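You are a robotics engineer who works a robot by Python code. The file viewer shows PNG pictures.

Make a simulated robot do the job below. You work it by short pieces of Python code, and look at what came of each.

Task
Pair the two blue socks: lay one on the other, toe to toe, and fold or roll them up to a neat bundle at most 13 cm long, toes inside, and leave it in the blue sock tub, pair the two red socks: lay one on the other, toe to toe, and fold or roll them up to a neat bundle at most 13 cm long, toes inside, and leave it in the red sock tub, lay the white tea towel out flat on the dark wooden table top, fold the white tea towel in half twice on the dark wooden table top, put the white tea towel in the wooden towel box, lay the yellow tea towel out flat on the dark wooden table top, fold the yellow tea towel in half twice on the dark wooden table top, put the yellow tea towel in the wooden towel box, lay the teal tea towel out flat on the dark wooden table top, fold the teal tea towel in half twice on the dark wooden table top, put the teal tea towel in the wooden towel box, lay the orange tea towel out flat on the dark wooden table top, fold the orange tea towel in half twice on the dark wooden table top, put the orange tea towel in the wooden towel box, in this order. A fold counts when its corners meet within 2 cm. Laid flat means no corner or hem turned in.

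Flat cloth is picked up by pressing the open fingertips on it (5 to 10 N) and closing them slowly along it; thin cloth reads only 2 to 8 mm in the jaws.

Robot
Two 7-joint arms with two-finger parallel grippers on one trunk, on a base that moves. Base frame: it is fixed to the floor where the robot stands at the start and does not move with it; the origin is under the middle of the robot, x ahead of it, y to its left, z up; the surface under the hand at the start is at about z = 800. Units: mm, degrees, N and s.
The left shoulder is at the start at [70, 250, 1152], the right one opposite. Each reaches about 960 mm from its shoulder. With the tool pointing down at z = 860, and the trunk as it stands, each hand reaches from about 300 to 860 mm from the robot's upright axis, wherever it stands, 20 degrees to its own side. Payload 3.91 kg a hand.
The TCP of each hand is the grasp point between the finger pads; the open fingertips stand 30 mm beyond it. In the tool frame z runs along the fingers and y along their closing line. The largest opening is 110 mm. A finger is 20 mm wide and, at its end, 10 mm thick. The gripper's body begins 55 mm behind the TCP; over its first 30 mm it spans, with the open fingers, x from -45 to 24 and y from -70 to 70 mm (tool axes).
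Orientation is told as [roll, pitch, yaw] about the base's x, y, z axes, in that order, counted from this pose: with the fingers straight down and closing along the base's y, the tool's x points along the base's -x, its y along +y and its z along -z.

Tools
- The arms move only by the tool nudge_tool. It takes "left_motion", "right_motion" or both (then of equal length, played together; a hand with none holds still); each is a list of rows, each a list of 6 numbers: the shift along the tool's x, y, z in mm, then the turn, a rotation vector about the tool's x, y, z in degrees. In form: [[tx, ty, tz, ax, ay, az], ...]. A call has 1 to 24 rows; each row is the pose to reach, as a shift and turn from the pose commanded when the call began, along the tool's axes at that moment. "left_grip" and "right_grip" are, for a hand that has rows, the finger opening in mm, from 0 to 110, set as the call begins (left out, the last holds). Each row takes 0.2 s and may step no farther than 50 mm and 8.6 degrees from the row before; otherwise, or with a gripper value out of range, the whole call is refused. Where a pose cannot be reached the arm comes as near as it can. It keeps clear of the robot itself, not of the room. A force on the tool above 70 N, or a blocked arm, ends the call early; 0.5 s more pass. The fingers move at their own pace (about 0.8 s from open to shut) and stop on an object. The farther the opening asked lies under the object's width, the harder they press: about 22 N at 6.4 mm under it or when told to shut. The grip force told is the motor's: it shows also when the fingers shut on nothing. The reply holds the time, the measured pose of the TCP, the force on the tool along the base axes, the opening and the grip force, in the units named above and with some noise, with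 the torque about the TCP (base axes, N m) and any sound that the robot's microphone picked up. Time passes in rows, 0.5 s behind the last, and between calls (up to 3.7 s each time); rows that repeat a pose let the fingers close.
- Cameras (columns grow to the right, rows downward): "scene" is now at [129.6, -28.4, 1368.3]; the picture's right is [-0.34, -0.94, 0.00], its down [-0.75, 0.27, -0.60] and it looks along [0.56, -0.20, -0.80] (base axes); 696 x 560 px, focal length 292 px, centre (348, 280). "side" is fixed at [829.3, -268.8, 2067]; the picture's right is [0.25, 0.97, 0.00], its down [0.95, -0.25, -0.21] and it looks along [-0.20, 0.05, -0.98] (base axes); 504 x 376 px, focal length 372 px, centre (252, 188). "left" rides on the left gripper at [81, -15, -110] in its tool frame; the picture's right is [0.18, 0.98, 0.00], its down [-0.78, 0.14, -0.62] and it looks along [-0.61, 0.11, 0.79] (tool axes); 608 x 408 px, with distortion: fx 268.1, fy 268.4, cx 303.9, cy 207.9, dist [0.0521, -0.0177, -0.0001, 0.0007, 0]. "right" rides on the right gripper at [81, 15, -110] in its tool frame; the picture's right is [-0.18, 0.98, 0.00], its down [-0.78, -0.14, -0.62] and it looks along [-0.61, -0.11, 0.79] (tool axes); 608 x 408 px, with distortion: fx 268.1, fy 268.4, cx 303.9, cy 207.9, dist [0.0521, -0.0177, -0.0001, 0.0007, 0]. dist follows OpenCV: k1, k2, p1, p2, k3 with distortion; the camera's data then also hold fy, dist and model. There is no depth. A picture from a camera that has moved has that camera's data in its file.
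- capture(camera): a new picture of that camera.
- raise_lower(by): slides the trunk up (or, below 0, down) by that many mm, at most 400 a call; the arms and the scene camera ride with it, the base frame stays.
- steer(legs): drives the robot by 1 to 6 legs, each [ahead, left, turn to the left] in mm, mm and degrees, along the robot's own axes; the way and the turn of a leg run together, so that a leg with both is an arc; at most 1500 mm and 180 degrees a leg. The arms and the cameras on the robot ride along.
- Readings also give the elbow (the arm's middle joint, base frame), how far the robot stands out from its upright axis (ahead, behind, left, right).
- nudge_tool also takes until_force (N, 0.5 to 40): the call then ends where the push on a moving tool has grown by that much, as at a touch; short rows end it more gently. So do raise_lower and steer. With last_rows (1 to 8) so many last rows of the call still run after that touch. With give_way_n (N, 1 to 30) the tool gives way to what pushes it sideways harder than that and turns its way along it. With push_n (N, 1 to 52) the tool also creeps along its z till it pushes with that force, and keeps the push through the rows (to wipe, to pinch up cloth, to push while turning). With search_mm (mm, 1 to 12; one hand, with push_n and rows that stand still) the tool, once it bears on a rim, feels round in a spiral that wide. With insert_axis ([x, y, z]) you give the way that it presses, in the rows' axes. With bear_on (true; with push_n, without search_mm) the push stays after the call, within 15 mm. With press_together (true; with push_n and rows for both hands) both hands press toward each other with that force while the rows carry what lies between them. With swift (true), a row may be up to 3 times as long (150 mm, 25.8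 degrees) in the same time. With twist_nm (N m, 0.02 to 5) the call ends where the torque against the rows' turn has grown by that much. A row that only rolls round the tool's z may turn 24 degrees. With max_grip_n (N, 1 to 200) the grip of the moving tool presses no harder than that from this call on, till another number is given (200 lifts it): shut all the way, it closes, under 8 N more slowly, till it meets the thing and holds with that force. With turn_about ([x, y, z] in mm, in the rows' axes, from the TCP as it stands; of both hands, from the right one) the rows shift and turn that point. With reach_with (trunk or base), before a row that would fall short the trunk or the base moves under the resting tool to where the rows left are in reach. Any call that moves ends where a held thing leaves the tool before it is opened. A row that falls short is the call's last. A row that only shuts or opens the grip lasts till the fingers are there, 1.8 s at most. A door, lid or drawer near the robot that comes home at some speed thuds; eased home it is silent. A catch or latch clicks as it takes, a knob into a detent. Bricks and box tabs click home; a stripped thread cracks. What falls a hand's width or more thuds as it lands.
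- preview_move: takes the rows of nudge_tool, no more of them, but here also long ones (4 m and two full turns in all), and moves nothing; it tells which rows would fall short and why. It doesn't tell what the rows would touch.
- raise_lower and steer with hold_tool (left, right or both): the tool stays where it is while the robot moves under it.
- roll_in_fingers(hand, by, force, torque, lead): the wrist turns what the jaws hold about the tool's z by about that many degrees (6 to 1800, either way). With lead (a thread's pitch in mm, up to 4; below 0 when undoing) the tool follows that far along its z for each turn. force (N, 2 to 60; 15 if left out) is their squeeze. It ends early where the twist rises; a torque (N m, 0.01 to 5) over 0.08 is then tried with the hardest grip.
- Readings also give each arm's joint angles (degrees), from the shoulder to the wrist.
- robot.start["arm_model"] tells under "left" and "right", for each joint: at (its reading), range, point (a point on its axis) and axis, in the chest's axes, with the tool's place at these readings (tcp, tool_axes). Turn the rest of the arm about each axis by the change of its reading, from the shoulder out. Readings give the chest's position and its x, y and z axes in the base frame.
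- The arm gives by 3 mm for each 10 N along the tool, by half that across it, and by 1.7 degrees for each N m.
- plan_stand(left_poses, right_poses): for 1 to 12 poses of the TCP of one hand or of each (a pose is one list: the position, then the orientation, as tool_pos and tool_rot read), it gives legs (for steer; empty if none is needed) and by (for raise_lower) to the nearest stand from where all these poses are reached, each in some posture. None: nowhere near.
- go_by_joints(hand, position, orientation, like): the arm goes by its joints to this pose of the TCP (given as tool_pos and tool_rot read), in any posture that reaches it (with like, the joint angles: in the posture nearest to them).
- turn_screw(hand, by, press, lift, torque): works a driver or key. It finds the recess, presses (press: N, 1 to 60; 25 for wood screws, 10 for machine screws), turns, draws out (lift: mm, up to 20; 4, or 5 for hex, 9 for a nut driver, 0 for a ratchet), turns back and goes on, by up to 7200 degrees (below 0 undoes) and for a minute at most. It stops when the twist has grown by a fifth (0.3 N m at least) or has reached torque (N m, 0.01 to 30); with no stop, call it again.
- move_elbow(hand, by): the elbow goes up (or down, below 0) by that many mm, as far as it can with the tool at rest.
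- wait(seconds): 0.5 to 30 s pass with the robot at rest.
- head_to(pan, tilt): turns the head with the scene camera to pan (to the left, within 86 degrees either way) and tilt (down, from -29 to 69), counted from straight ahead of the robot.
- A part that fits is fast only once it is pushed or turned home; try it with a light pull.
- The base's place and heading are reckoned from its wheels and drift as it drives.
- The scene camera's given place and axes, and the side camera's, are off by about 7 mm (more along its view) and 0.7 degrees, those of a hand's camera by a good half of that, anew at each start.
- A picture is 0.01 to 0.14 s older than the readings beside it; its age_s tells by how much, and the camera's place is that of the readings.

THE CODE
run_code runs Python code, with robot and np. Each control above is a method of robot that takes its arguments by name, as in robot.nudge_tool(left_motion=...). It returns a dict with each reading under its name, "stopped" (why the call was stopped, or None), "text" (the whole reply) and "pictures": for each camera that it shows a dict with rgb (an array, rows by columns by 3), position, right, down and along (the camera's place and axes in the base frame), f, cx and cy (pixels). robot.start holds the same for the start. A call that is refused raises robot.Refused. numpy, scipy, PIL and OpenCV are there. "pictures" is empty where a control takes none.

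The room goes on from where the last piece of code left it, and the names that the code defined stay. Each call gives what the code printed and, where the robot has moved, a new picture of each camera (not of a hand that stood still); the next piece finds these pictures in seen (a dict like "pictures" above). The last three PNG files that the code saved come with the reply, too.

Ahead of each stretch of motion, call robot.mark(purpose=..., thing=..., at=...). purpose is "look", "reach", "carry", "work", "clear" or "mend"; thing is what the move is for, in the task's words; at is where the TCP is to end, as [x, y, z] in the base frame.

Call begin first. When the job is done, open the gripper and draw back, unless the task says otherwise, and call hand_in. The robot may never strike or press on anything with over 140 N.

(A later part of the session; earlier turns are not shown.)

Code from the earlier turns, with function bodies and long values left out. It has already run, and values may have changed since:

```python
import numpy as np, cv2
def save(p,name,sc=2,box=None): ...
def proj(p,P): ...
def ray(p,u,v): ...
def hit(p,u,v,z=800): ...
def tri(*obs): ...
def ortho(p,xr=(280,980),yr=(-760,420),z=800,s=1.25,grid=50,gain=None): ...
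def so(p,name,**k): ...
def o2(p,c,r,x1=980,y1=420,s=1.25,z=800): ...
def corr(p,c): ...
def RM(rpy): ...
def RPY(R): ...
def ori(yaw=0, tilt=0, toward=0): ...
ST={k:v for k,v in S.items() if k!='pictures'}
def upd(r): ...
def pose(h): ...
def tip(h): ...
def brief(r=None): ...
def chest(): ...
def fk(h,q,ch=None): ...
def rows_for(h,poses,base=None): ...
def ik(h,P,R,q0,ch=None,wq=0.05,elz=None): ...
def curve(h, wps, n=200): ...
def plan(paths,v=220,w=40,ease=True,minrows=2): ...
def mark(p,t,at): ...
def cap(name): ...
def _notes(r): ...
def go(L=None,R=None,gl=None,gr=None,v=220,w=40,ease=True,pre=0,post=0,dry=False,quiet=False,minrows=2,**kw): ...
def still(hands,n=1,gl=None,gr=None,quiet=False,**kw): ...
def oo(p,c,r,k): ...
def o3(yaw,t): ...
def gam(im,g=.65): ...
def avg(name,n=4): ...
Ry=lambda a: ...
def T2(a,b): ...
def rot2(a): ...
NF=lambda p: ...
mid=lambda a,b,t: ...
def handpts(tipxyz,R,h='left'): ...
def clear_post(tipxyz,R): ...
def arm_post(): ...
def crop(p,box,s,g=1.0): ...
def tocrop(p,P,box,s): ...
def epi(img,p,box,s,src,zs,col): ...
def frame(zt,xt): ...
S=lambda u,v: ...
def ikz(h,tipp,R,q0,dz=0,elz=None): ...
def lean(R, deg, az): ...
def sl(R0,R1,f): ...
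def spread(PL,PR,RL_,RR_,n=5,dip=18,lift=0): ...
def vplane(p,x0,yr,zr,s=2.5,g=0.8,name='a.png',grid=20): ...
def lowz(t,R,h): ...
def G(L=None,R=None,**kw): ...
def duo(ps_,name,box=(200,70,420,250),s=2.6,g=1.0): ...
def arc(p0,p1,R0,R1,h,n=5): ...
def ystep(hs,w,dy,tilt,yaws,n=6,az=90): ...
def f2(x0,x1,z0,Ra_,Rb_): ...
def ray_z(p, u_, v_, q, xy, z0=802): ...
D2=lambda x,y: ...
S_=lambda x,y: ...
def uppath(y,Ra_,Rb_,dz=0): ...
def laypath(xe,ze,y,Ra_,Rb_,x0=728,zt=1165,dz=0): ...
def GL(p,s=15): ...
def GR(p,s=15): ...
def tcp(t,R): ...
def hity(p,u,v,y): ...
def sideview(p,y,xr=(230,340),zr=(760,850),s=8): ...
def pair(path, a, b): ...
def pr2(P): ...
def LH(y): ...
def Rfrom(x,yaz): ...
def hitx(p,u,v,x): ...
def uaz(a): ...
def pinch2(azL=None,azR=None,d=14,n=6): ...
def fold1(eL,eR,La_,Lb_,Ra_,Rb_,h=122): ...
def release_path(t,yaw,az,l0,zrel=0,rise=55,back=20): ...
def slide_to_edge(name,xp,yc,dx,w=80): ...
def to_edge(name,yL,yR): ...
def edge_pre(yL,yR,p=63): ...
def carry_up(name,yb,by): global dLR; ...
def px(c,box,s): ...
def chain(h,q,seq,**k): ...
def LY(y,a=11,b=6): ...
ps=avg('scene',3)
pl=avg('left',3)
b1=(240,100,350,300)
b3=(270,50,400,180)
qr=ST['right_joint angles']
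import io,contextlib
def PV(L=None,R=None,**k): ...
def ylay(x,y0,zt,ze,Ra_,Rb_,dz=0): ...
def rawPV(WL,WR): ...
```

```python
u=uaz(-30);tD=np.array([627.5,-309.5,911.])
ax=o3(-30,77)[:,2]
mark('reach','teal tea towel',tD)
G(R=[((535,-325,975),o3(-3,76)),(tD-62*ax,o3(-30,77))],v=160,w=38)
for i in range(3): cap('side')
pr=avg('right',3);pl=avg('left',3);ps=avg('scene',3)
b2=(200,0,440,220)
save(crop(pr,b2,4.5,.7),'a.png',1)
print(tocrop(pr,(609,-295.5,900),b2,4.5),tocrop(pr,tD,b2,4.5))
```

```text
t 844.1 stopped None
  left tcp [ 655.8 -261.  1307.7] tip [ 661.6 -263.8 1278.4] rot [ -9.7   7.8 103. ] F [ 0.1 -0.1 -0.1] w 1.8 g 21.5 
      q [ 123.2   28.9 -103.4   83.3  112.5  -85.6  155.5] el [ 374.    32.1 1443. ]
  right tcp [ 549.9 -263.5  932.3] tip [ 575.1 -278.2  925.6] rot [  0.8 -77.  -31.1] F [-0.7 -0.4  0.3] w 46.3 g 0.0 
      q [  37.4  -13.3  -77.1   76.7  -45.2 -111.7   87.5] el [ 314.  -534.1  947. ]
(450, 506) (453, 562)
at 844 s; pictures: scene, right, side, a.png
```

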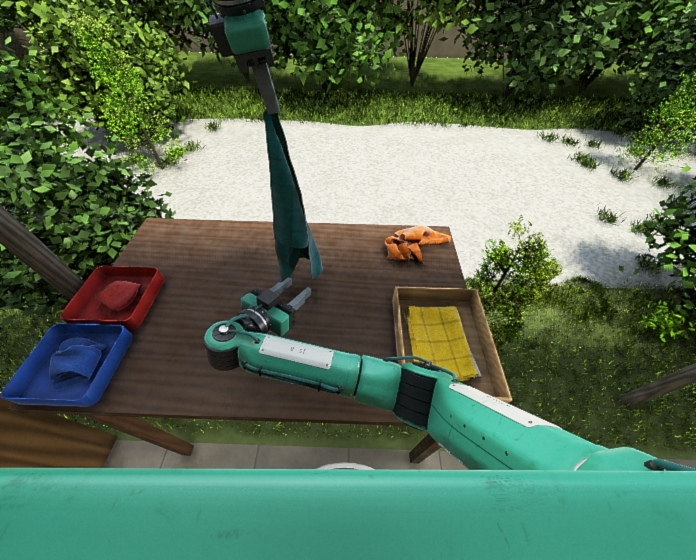

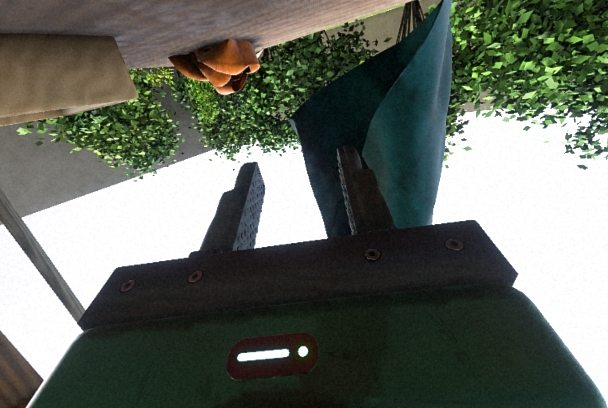

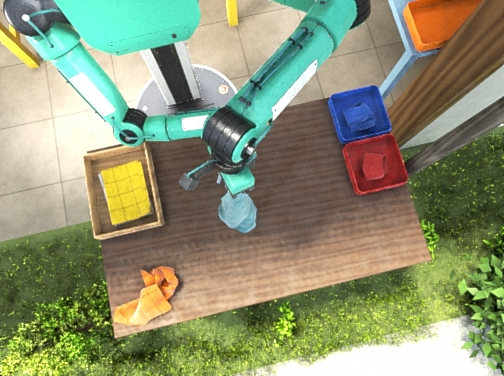

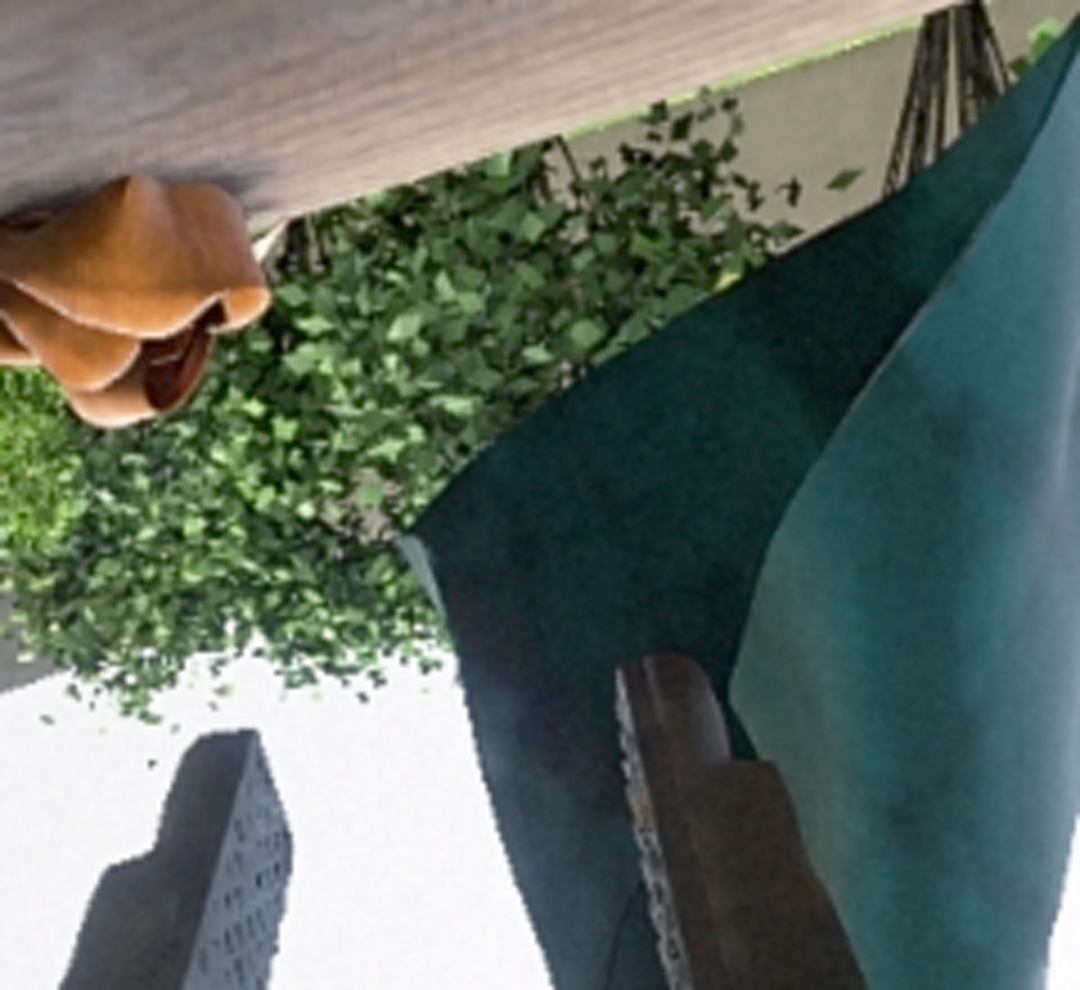

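```python
ps=avg('scene',3);pl=avg('left',3);pr=avg('right',3)
b1=(270,220,340,310);b3=(310,50,390,130);b2=(250,80,350,180)
save(np.hstack([crop(ps,b1,8,.6),crop(pl,b3,9,.9)]),'a.png',1)
save(crop(pr,b2,8,.6),'b.png',1)
qr=ST['right_joint angles']
chain('right',qr,[(tip('right'),pose('right')[1]),(tD,o3(-30,77))])
```

```text
[ 575. -278.  926.] [  37.  -13.  -77.   76.  -45. -111.   88.] 0.0 [ 315. -532.  947.]
[ 628. -310.  911.] [  39.  -10.  -74.   73.  -42. -105.   89.] 0.0 [ 330. -555.  951.]
at 844 s; pictures: a.png, b.png
```

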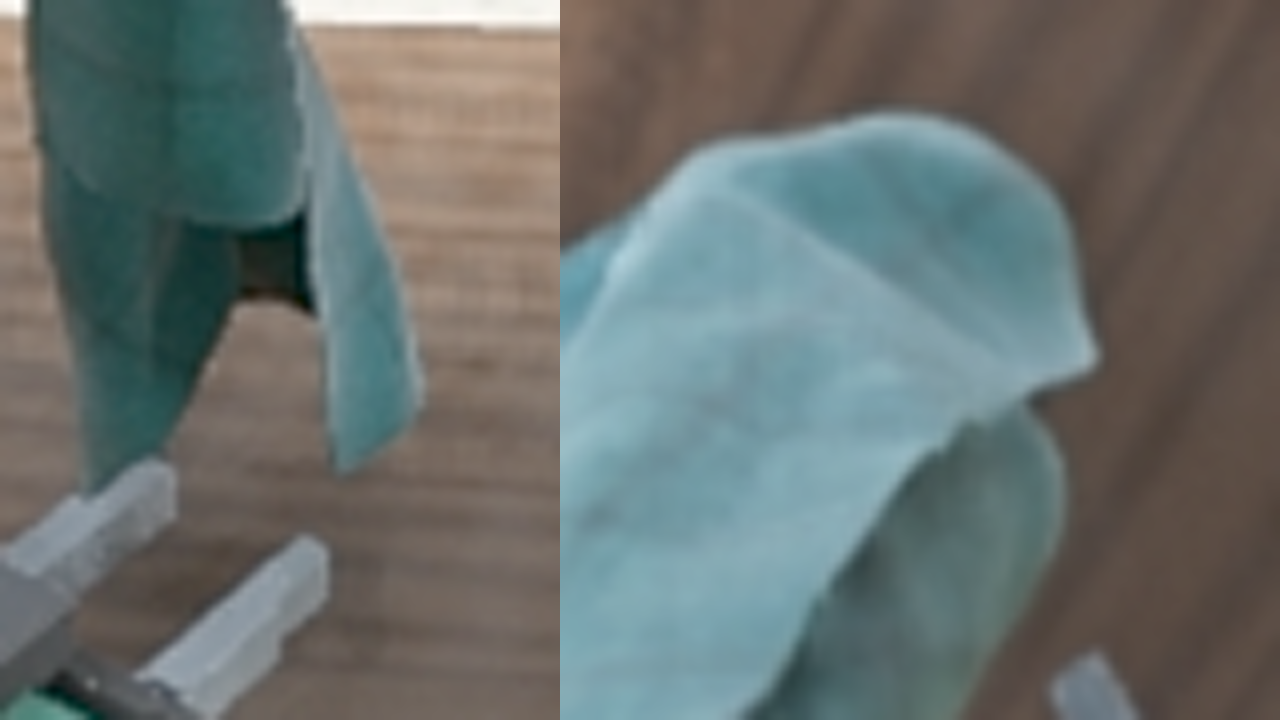

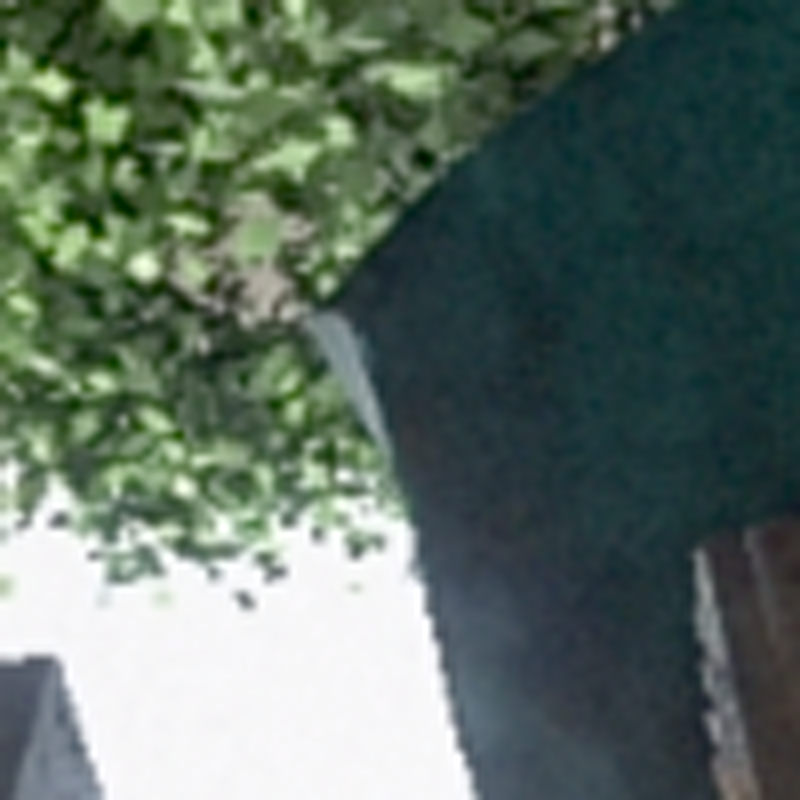

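```python
oS=(ps,*px((340,472),b1,8));oL=(pl,*px((1098-560,360),b3,9));oR=(pr,*px((340,316),b2,8))
print(tri(oS,oL),tri(oS,oR),tri(oL,oR))
# the right finger tip seen by scene and left cameras, for the told-vs-seen offset
p,R_=pose('right');
for sgn in(1,-1):
    f=p+30*R_[:,2]+sgn*(23.2+5)*R_[:,1]
    print(f.round(1),tocrop(ps,f,b1,8),np.array(tocrop(pl,f,b3,9))+[560,0])
```

```text
(array([ 611.5, -303.5,  899.5]), [0.39223627285333434, 0.3922362728533216]) (array([ 608.7, -303.2,  903.6]), [0.7229194913527519, 0.7229194913525818]) (array([ 611.9, -304.4,  904.3]), [0.28873904856592325, 0.28873904856597477])
[ 589.4 -253.9  925.6] (163, 470) [1072  675]
[ 560.9 -302.6  925.5] (315, 547) [1340  501]
at 844 s; pictures: none, as the robot has not moved
```

```python
for i in range(3):
    p_=cap('right');
tD=np.array([628.5,-317.0,910.])
mark('reach','teal tea towel',tD)
G(R=[(tD-28*ax,o3(-31,77)),(tD,o3(-31,77))],v=80,max_grip_n=200)
pr=avg('right',2);save(crop(pr,(200,80,420,280),4.5,.55),'a.png',1)
pl=avg('left',2);save(crop(pl,(310,40,420,150),8,.9),'b.png',1)
```

```text
t 845.9 stopped None
  left tcp [ 656.1 -260.4 1307.5] tip [ 661.9 -263.2 1278.2] rot [ -9.7   7.8 103. ] F [ 0.1  0.3 -0.1] w 1.8 g 22.2 
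      q [ 123.2   29.  -103.4   83.4  112.4  -85.6  155.5] el [ 374.   33. 1443.]
  right tcp [ 604.1 -302.2  917. ] tip [ 629.2 -317.1  910.1] rot [  0.7 -76.8 -31.5] F [-0.5 -0.6  0.7] w 46.3 g 0.1 
      q [  36.9   -9.9  -70.8   74.4  -46.4 -103.7   87.3] el [ 316.9 -557.1  940.9]
at 846 s; pictures: scene, right, side, a.png, b.png
```

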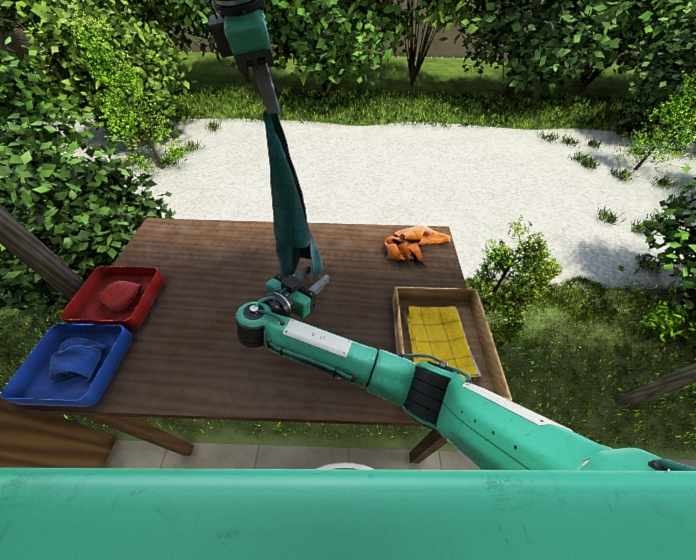

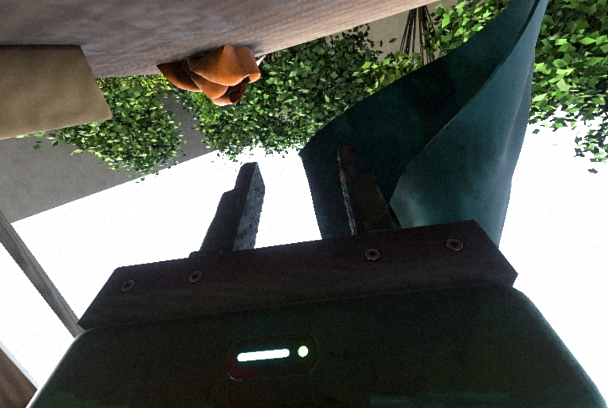

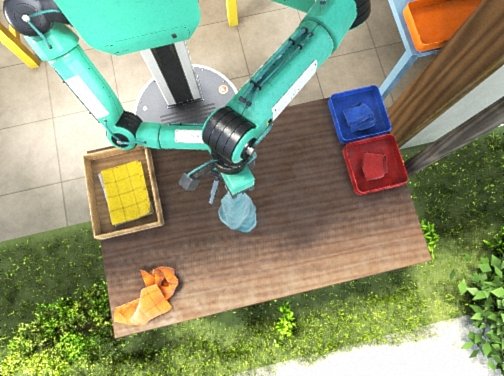

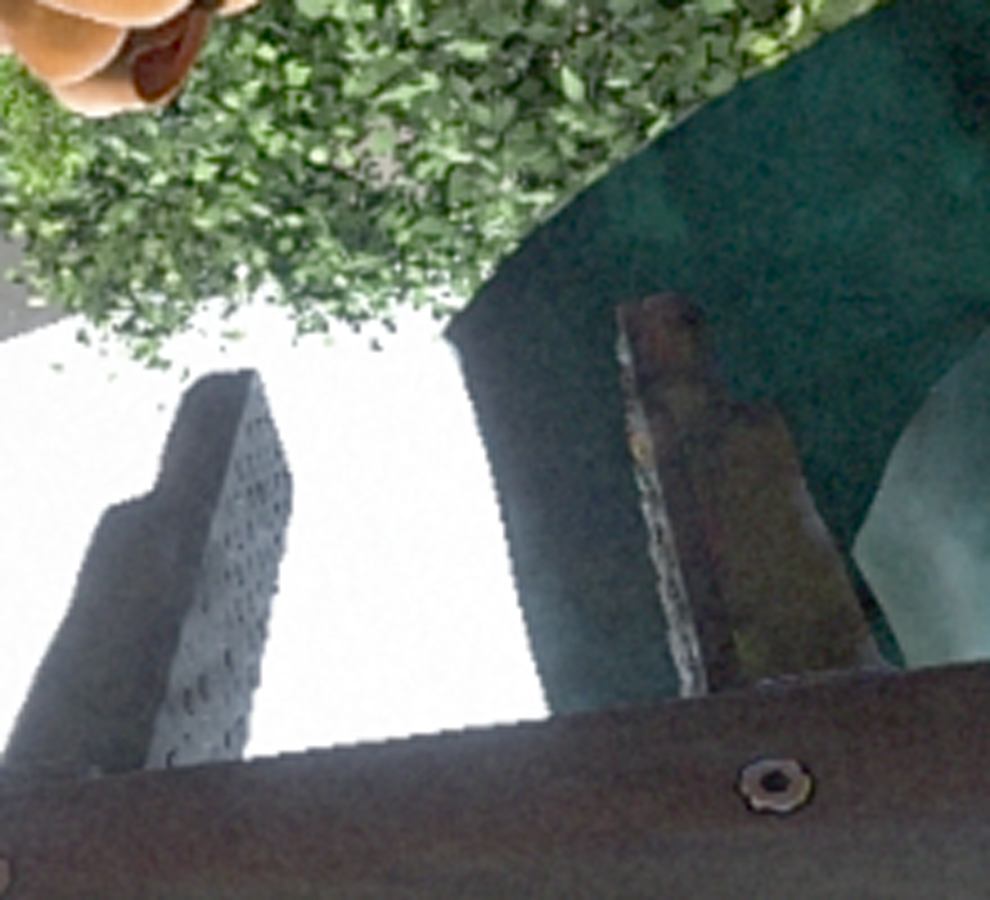

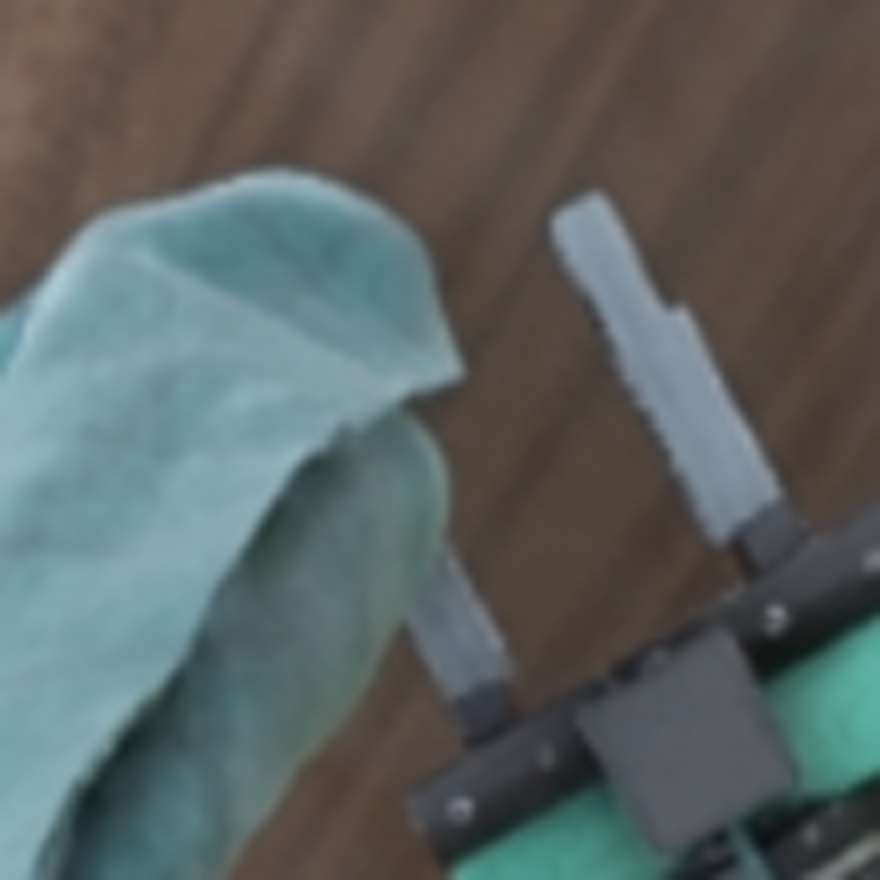

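```python
still(['right'],1,gr=0,max_grip_n=200)
pl=avg('left',2);save(crop(pl,(310,40,420,150),8,.9),'b.png',1)
print(np.linalg.norm(tip('left')-tip('right')))
```

```text
t 846.6 stopped None
  left tcp [ 655.9 -260.5 1307.7] tip [ 661.7 -263.3 1278.4] rot [ -9.7   7.8 103. ] F [0.  0.2 0. ] w 1.8 g 21.5 
      q [ 123.2   29.  -103.4   83.4  112.4  -85.6  155.5] el [ 374.   33. 1443.]
  right tcp [ 603.8 -302.2  916.9] tip [ 628.9 -317.2  910. ] rot [  0.2 -76.8 -31.1] F [-0.5 -0.6  0.7] w 1.8 g 21.9 
      q [  36.9   -9.9  -70.8   74.4  -46.3 -103.8   87.3] el [ 316.9 -557.1  940.9]
373.7268298280439
at 847 s; pictures: scene, right, side, b.png
```

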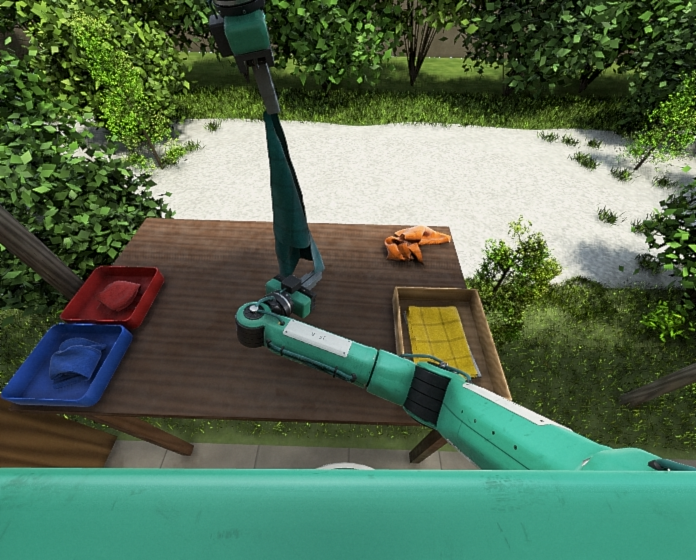

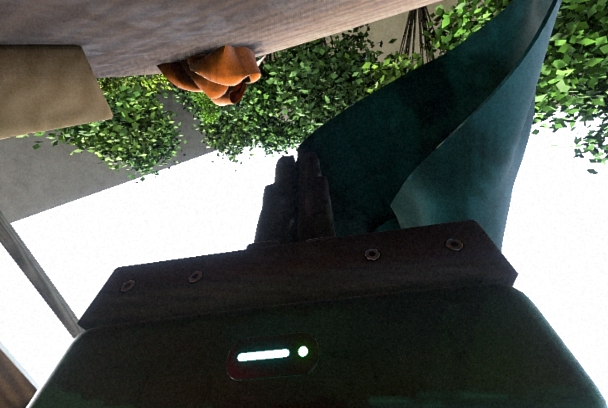

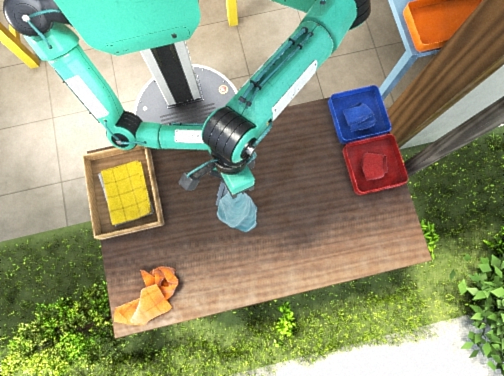

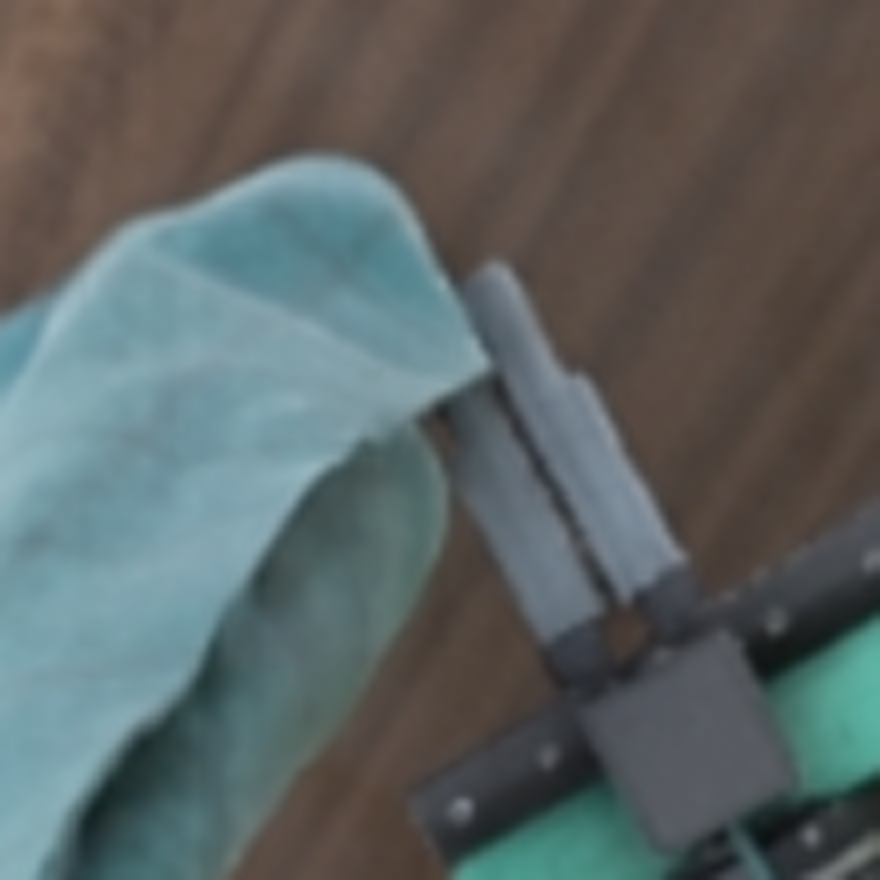

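```python
def Dfrom(A,angd,az,Ln): 
    a=np.radians(angd);return np.array(A,float)+Ln*np.r_[np.cos(a)*uaz(az)[:2],-np.sin(a)]
S=[((672,-268,1286),62,212,364,ori(80,8,-60),72),((690,-300,1272),40,202,364,ori(52,6,-120),84),((706,-370,1210),18,191,368,ori(22,9,190),90),((716,-440,1118),-1,180,372,lean(ori(0,13,180),8,-90),90)]
WL=[];WR=[]
for i,(A,an,az,Ln,RL,naz) in enumerate(S):
    D=Dfrom(A,an,az,Ln);WL.append((np.array(A,float),RL));RR=Rfrom(D-A,naz)
    if i==2: RR=lean(RR,7,-90)
    if i==3: RR=lean(ori(0),14,-90)
    WR.append((D,RR));print(D.round())
print(PV(L=WL,R=WR,v=150,w=35))
out=plan({'left':WL,'right':WR},150,35)
print([round(float(np.linalg.norm((a[0]+30*a[1][:,2])-(b[0]+30*b[1][:,2])))) for a,b in zip(out['left'],out['right'])])
chain('right',ST['right_joint angles'],WR,elz=1050)
```

```text
[ 527. -359.  965.]
[ 431. -404. 1038.]
[ 362. -437. 1096.]
[ 344. -440. 1124.]
every row is in reach
[372, 369, 366, 365, 364, 362, 362, 362, 364, 366, 367, 368, 368, 367, 367, 369, 371, 372]
[ 527. -359.  965.] [  43.    6.  -83.  109.  -31. -113.   63.] 16.5 [ 352. -666.  959.]
[ 431. -404. 1038.] [   5.  -21.  -47.  135.  -49. -112.   -4.] 3.8 [ 120. -488.  884.]
[ 362. -437. 1096.] [  -8.  -21.  -50.  142.  -56. -113.   -7.] 126.4 [  38. -488.  884.]
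[ 344. -440. 1124.] [ -17.  -21.  -53.  142.  -68. -113.   -3.] 208.6 [ -18. -488.  894.]
at 847 s; pictures: scene, side
```

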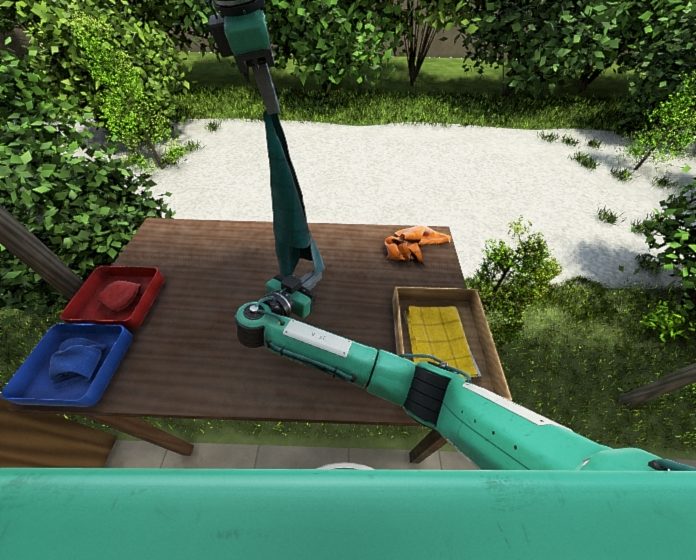

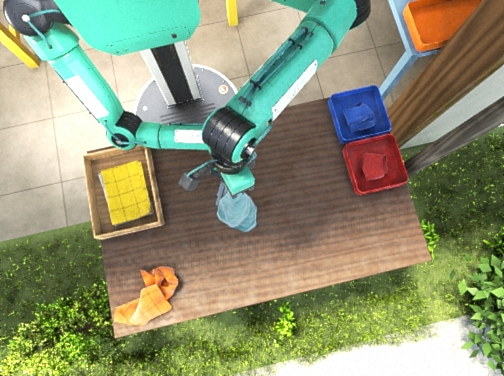

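```python
mark('carry','teal tea towel',(716,-378,1118))
y_before=ST['robot x, y, heading'][1]
upd(robot.steer(legs=[[0,62,0]]));print(ST['robot x, y, heading'],ST['stopped']);brief()
sh=np.array([0,ST['robot x, y, heading'][1]-y_before,0])
WL2=[(t+sh,R_) for t,R_ in WL];WR2=[(t+sh,R_) for t,R_ in WR]
mark('work','teal tea towel',WL2[-1][0])
G(L=WL2,R=WR2,v=150,w=35)
```

```text
[4.5, -335.1, 0.6] None
t 848.8 stopped None
  left tcp [ 655.6 -200.9 1307.6] tip [ 661.4 -203.7 1278.3] rot [ -9.7   7.8 102.9] F [ 0.  -0.1  0.3] w 1.8 g 22.0 
      q [ 123.2   28.9 -103.4   83.3  112.5  -85.6  155.5] el [ 373.9   93.9 1443.1]
  right tcp [ 603.5 -241.5  916.7] tip [ 628.6 -256.4  909.8] rot [  0.5 -76.7 -31.3] F [-0.7 -0.7  1.3] w 1.8 g 22.0 
      q [  36.9   -9.9  -70.8   74.5  -46.3 -103.8   87.2] el [ 316.2 -495.8  941. ]
t 855.1 stopped None
  left tcp [ 723.5 -371.1 1146.3] tip [ 716.8 -375.2 1117.3] rot [-8.1 12.8 -1.5] F [-0.9  0.5  0.6] w 1.8 g 21.5 
      q [ 97.8  -2.5 -92.5  38.8 111.5 -98.6  41.8] el [ 467.8 -119.1 1303. ]
  right tcp [ 344.1 -367.8 1153.8] tip [ 344.2 -375.2 1124.7] rot [-14.2  -0.2  -0.1] F [ 0.   0.  -1.1] w 1.8 g 21.9 
      q [109.2  16.  -90.3 126.7 112.4 -96.6 110.4] el [ 447. -673. 1378.]
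at 855 s; pictures: scene, right, left, side
```

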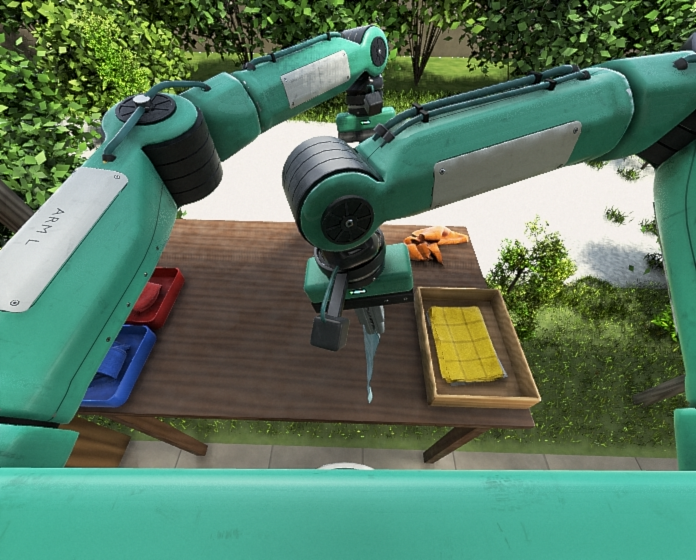

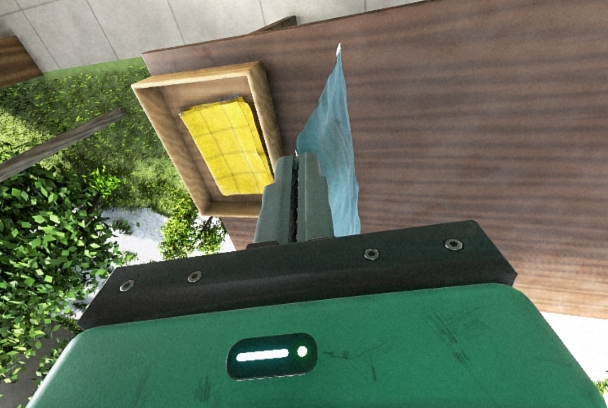

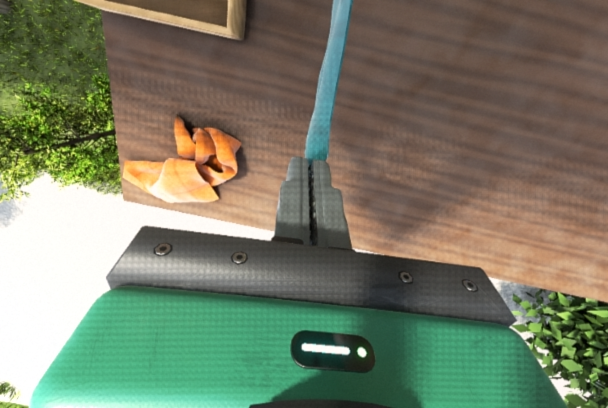

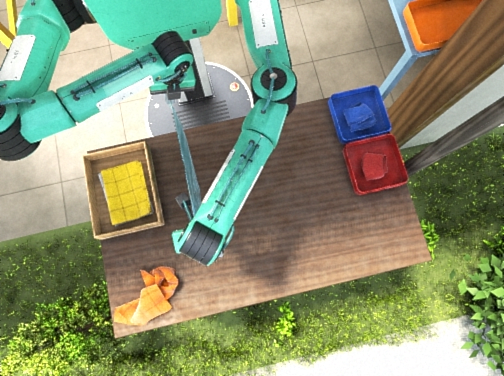

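```python
for i in range(8): cap('side')
ps=avg('scene',3);pr=avg('right',3);pl=avg('left',3);pd=avg('side',3)
b1=(340,300,410,420);b2=(280,20,390,180);b3=(280,0,390,180)
save(np.hstack([crop(ps,b1,8,.8),crop(pr,b2,6,.8)]),'a.png',1)
save(crop(pd,(150,70,250,270),5,1),'b.png',1)
print(tri((ps,370,403),(pr,339,43)))
```

```text
(array([ 322.5, -386.3,  861.8]), [2.6016130294289193, 2.601613029428885])
at 856 s; pictures: a.png, b.png
```

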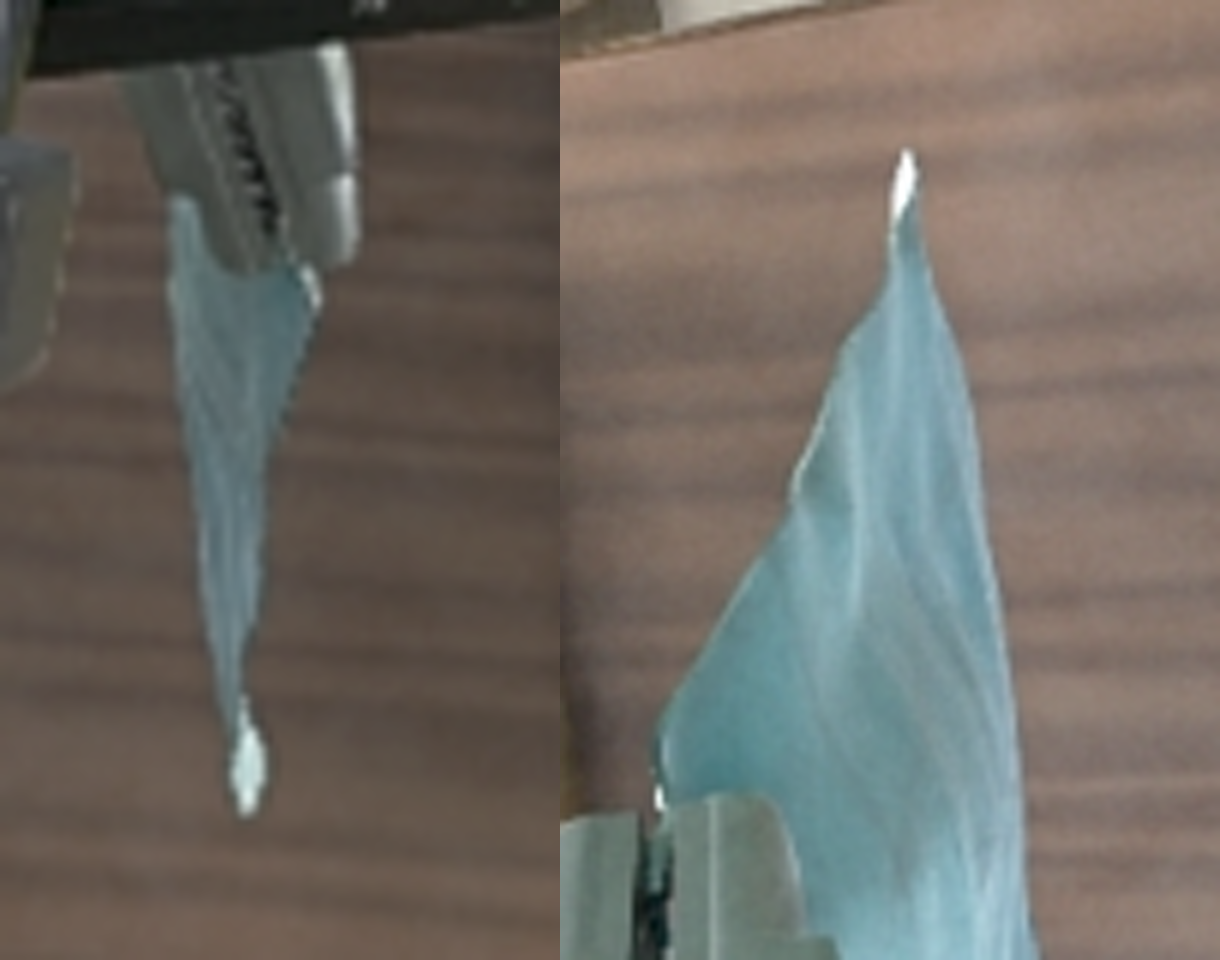

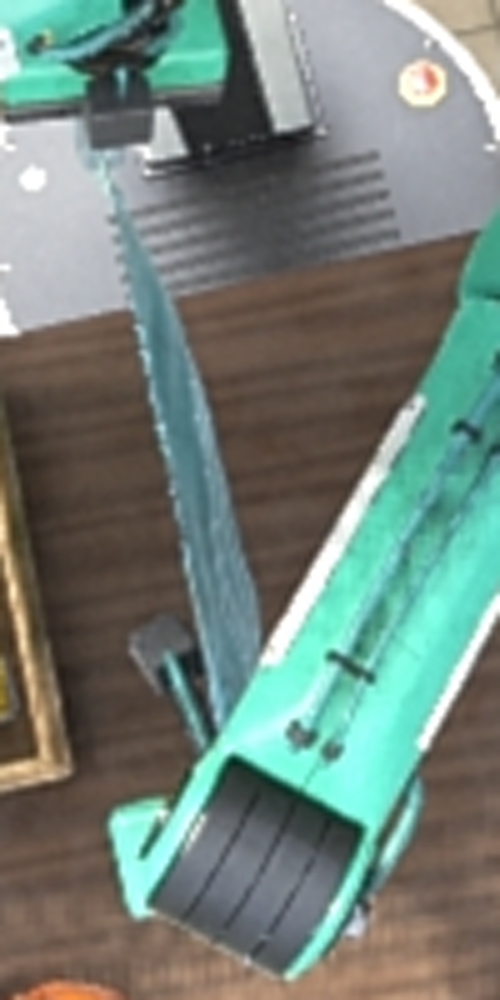

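```python
y0=-446
La=lean(ori(0,13,180),8,-90);Lb=ori(-38,29,-122);Ra=lean(ori(0),14,-90);Rb=lean(ori(0),30,-90)
WL=[((722,y0+8,1085),La),((723,y0,1060),La)]+ylay(723,y0,1047,815,La,Lb)
WR=[((350,y0+8,1092),Ra),((351,y0,1067),Ra)]+ylay(351,y0,1047,821,Ra,Rb,7)
print(PV(L=WL,R=WR,v=130,w=35))
mark('work','teal tea towel',WL[-1][0])
G(L=WL,R=WR,v=130,w=35)
```

```text
every row is in reach
t 861.0 stopped None
  left tcp [ 731.5 -176.8  841.6] tip [ 723.6 -189.   815.4] rot [-28.9  -2.6 -37.4] F [-1.5  0.8  1. ] w 1.8 g 22.5 
      q [ 62.8  13.7 -60.6  36.6  84.7 -89.1 -22.5] el [ 425.    -4.2 1078.9]
  right tcp [ 349.9 -173.2  847.7] tip [ 349.9 -188.1  821.6] rot [-29.7   0.   -0.1] F [ 0.7  0.1 -0.4] w 1.8 g 22.1 
      q [  76.3  -22.3 -115.4   79.4   88.7  -96.8  106. ] el [ 427.1 -414.1 1154.9]
at 861 s; pictures: scene, right, left, side
```

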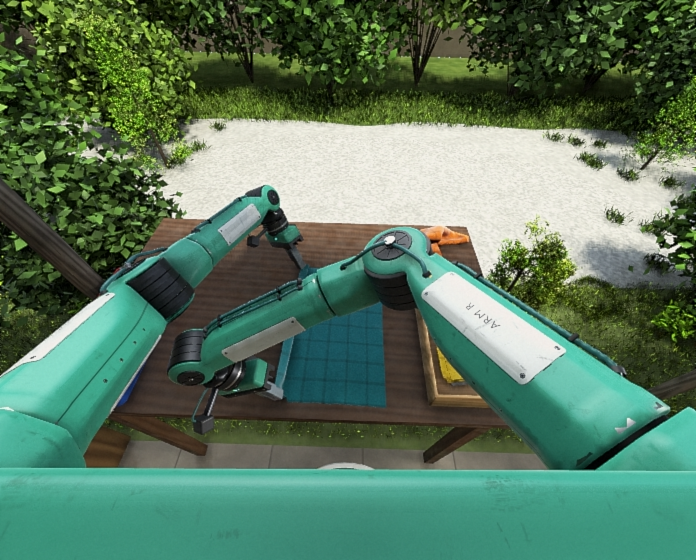

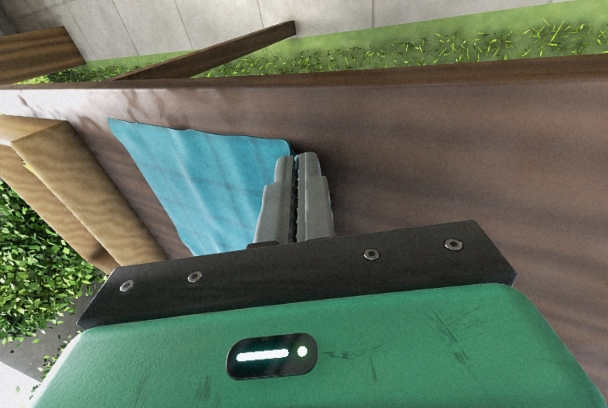

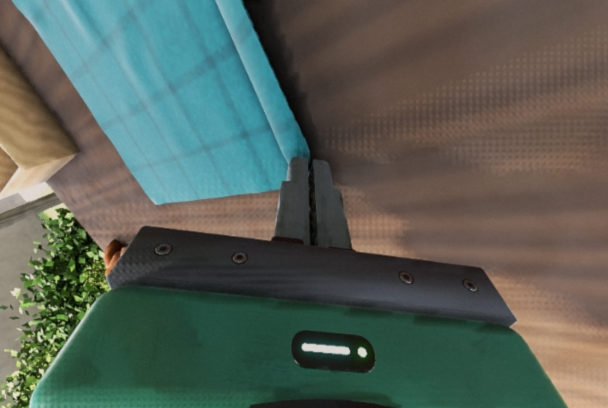

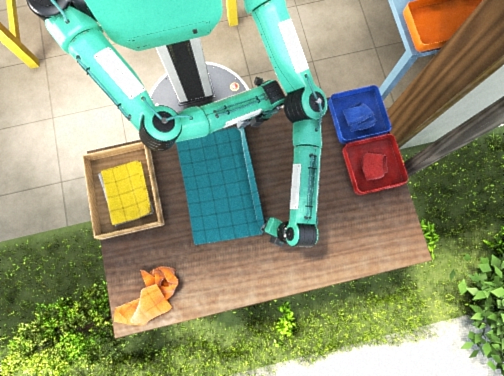

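```python
ps=avg('scene',3);pr=avg('right',3);pl=avg('left',3);pd=avg('side',3)
save(crop(ps,(250,250,400,420),6,.7),'a.png',1)
save(crop(pl,(150,0,380,220),4.5,.8),'b.png',1)
save(crop(pd,(170,100,300,260),6,.8),'c.png',1)
```

```text
at 861 s; pictures: a.png, b.png, c.png
```

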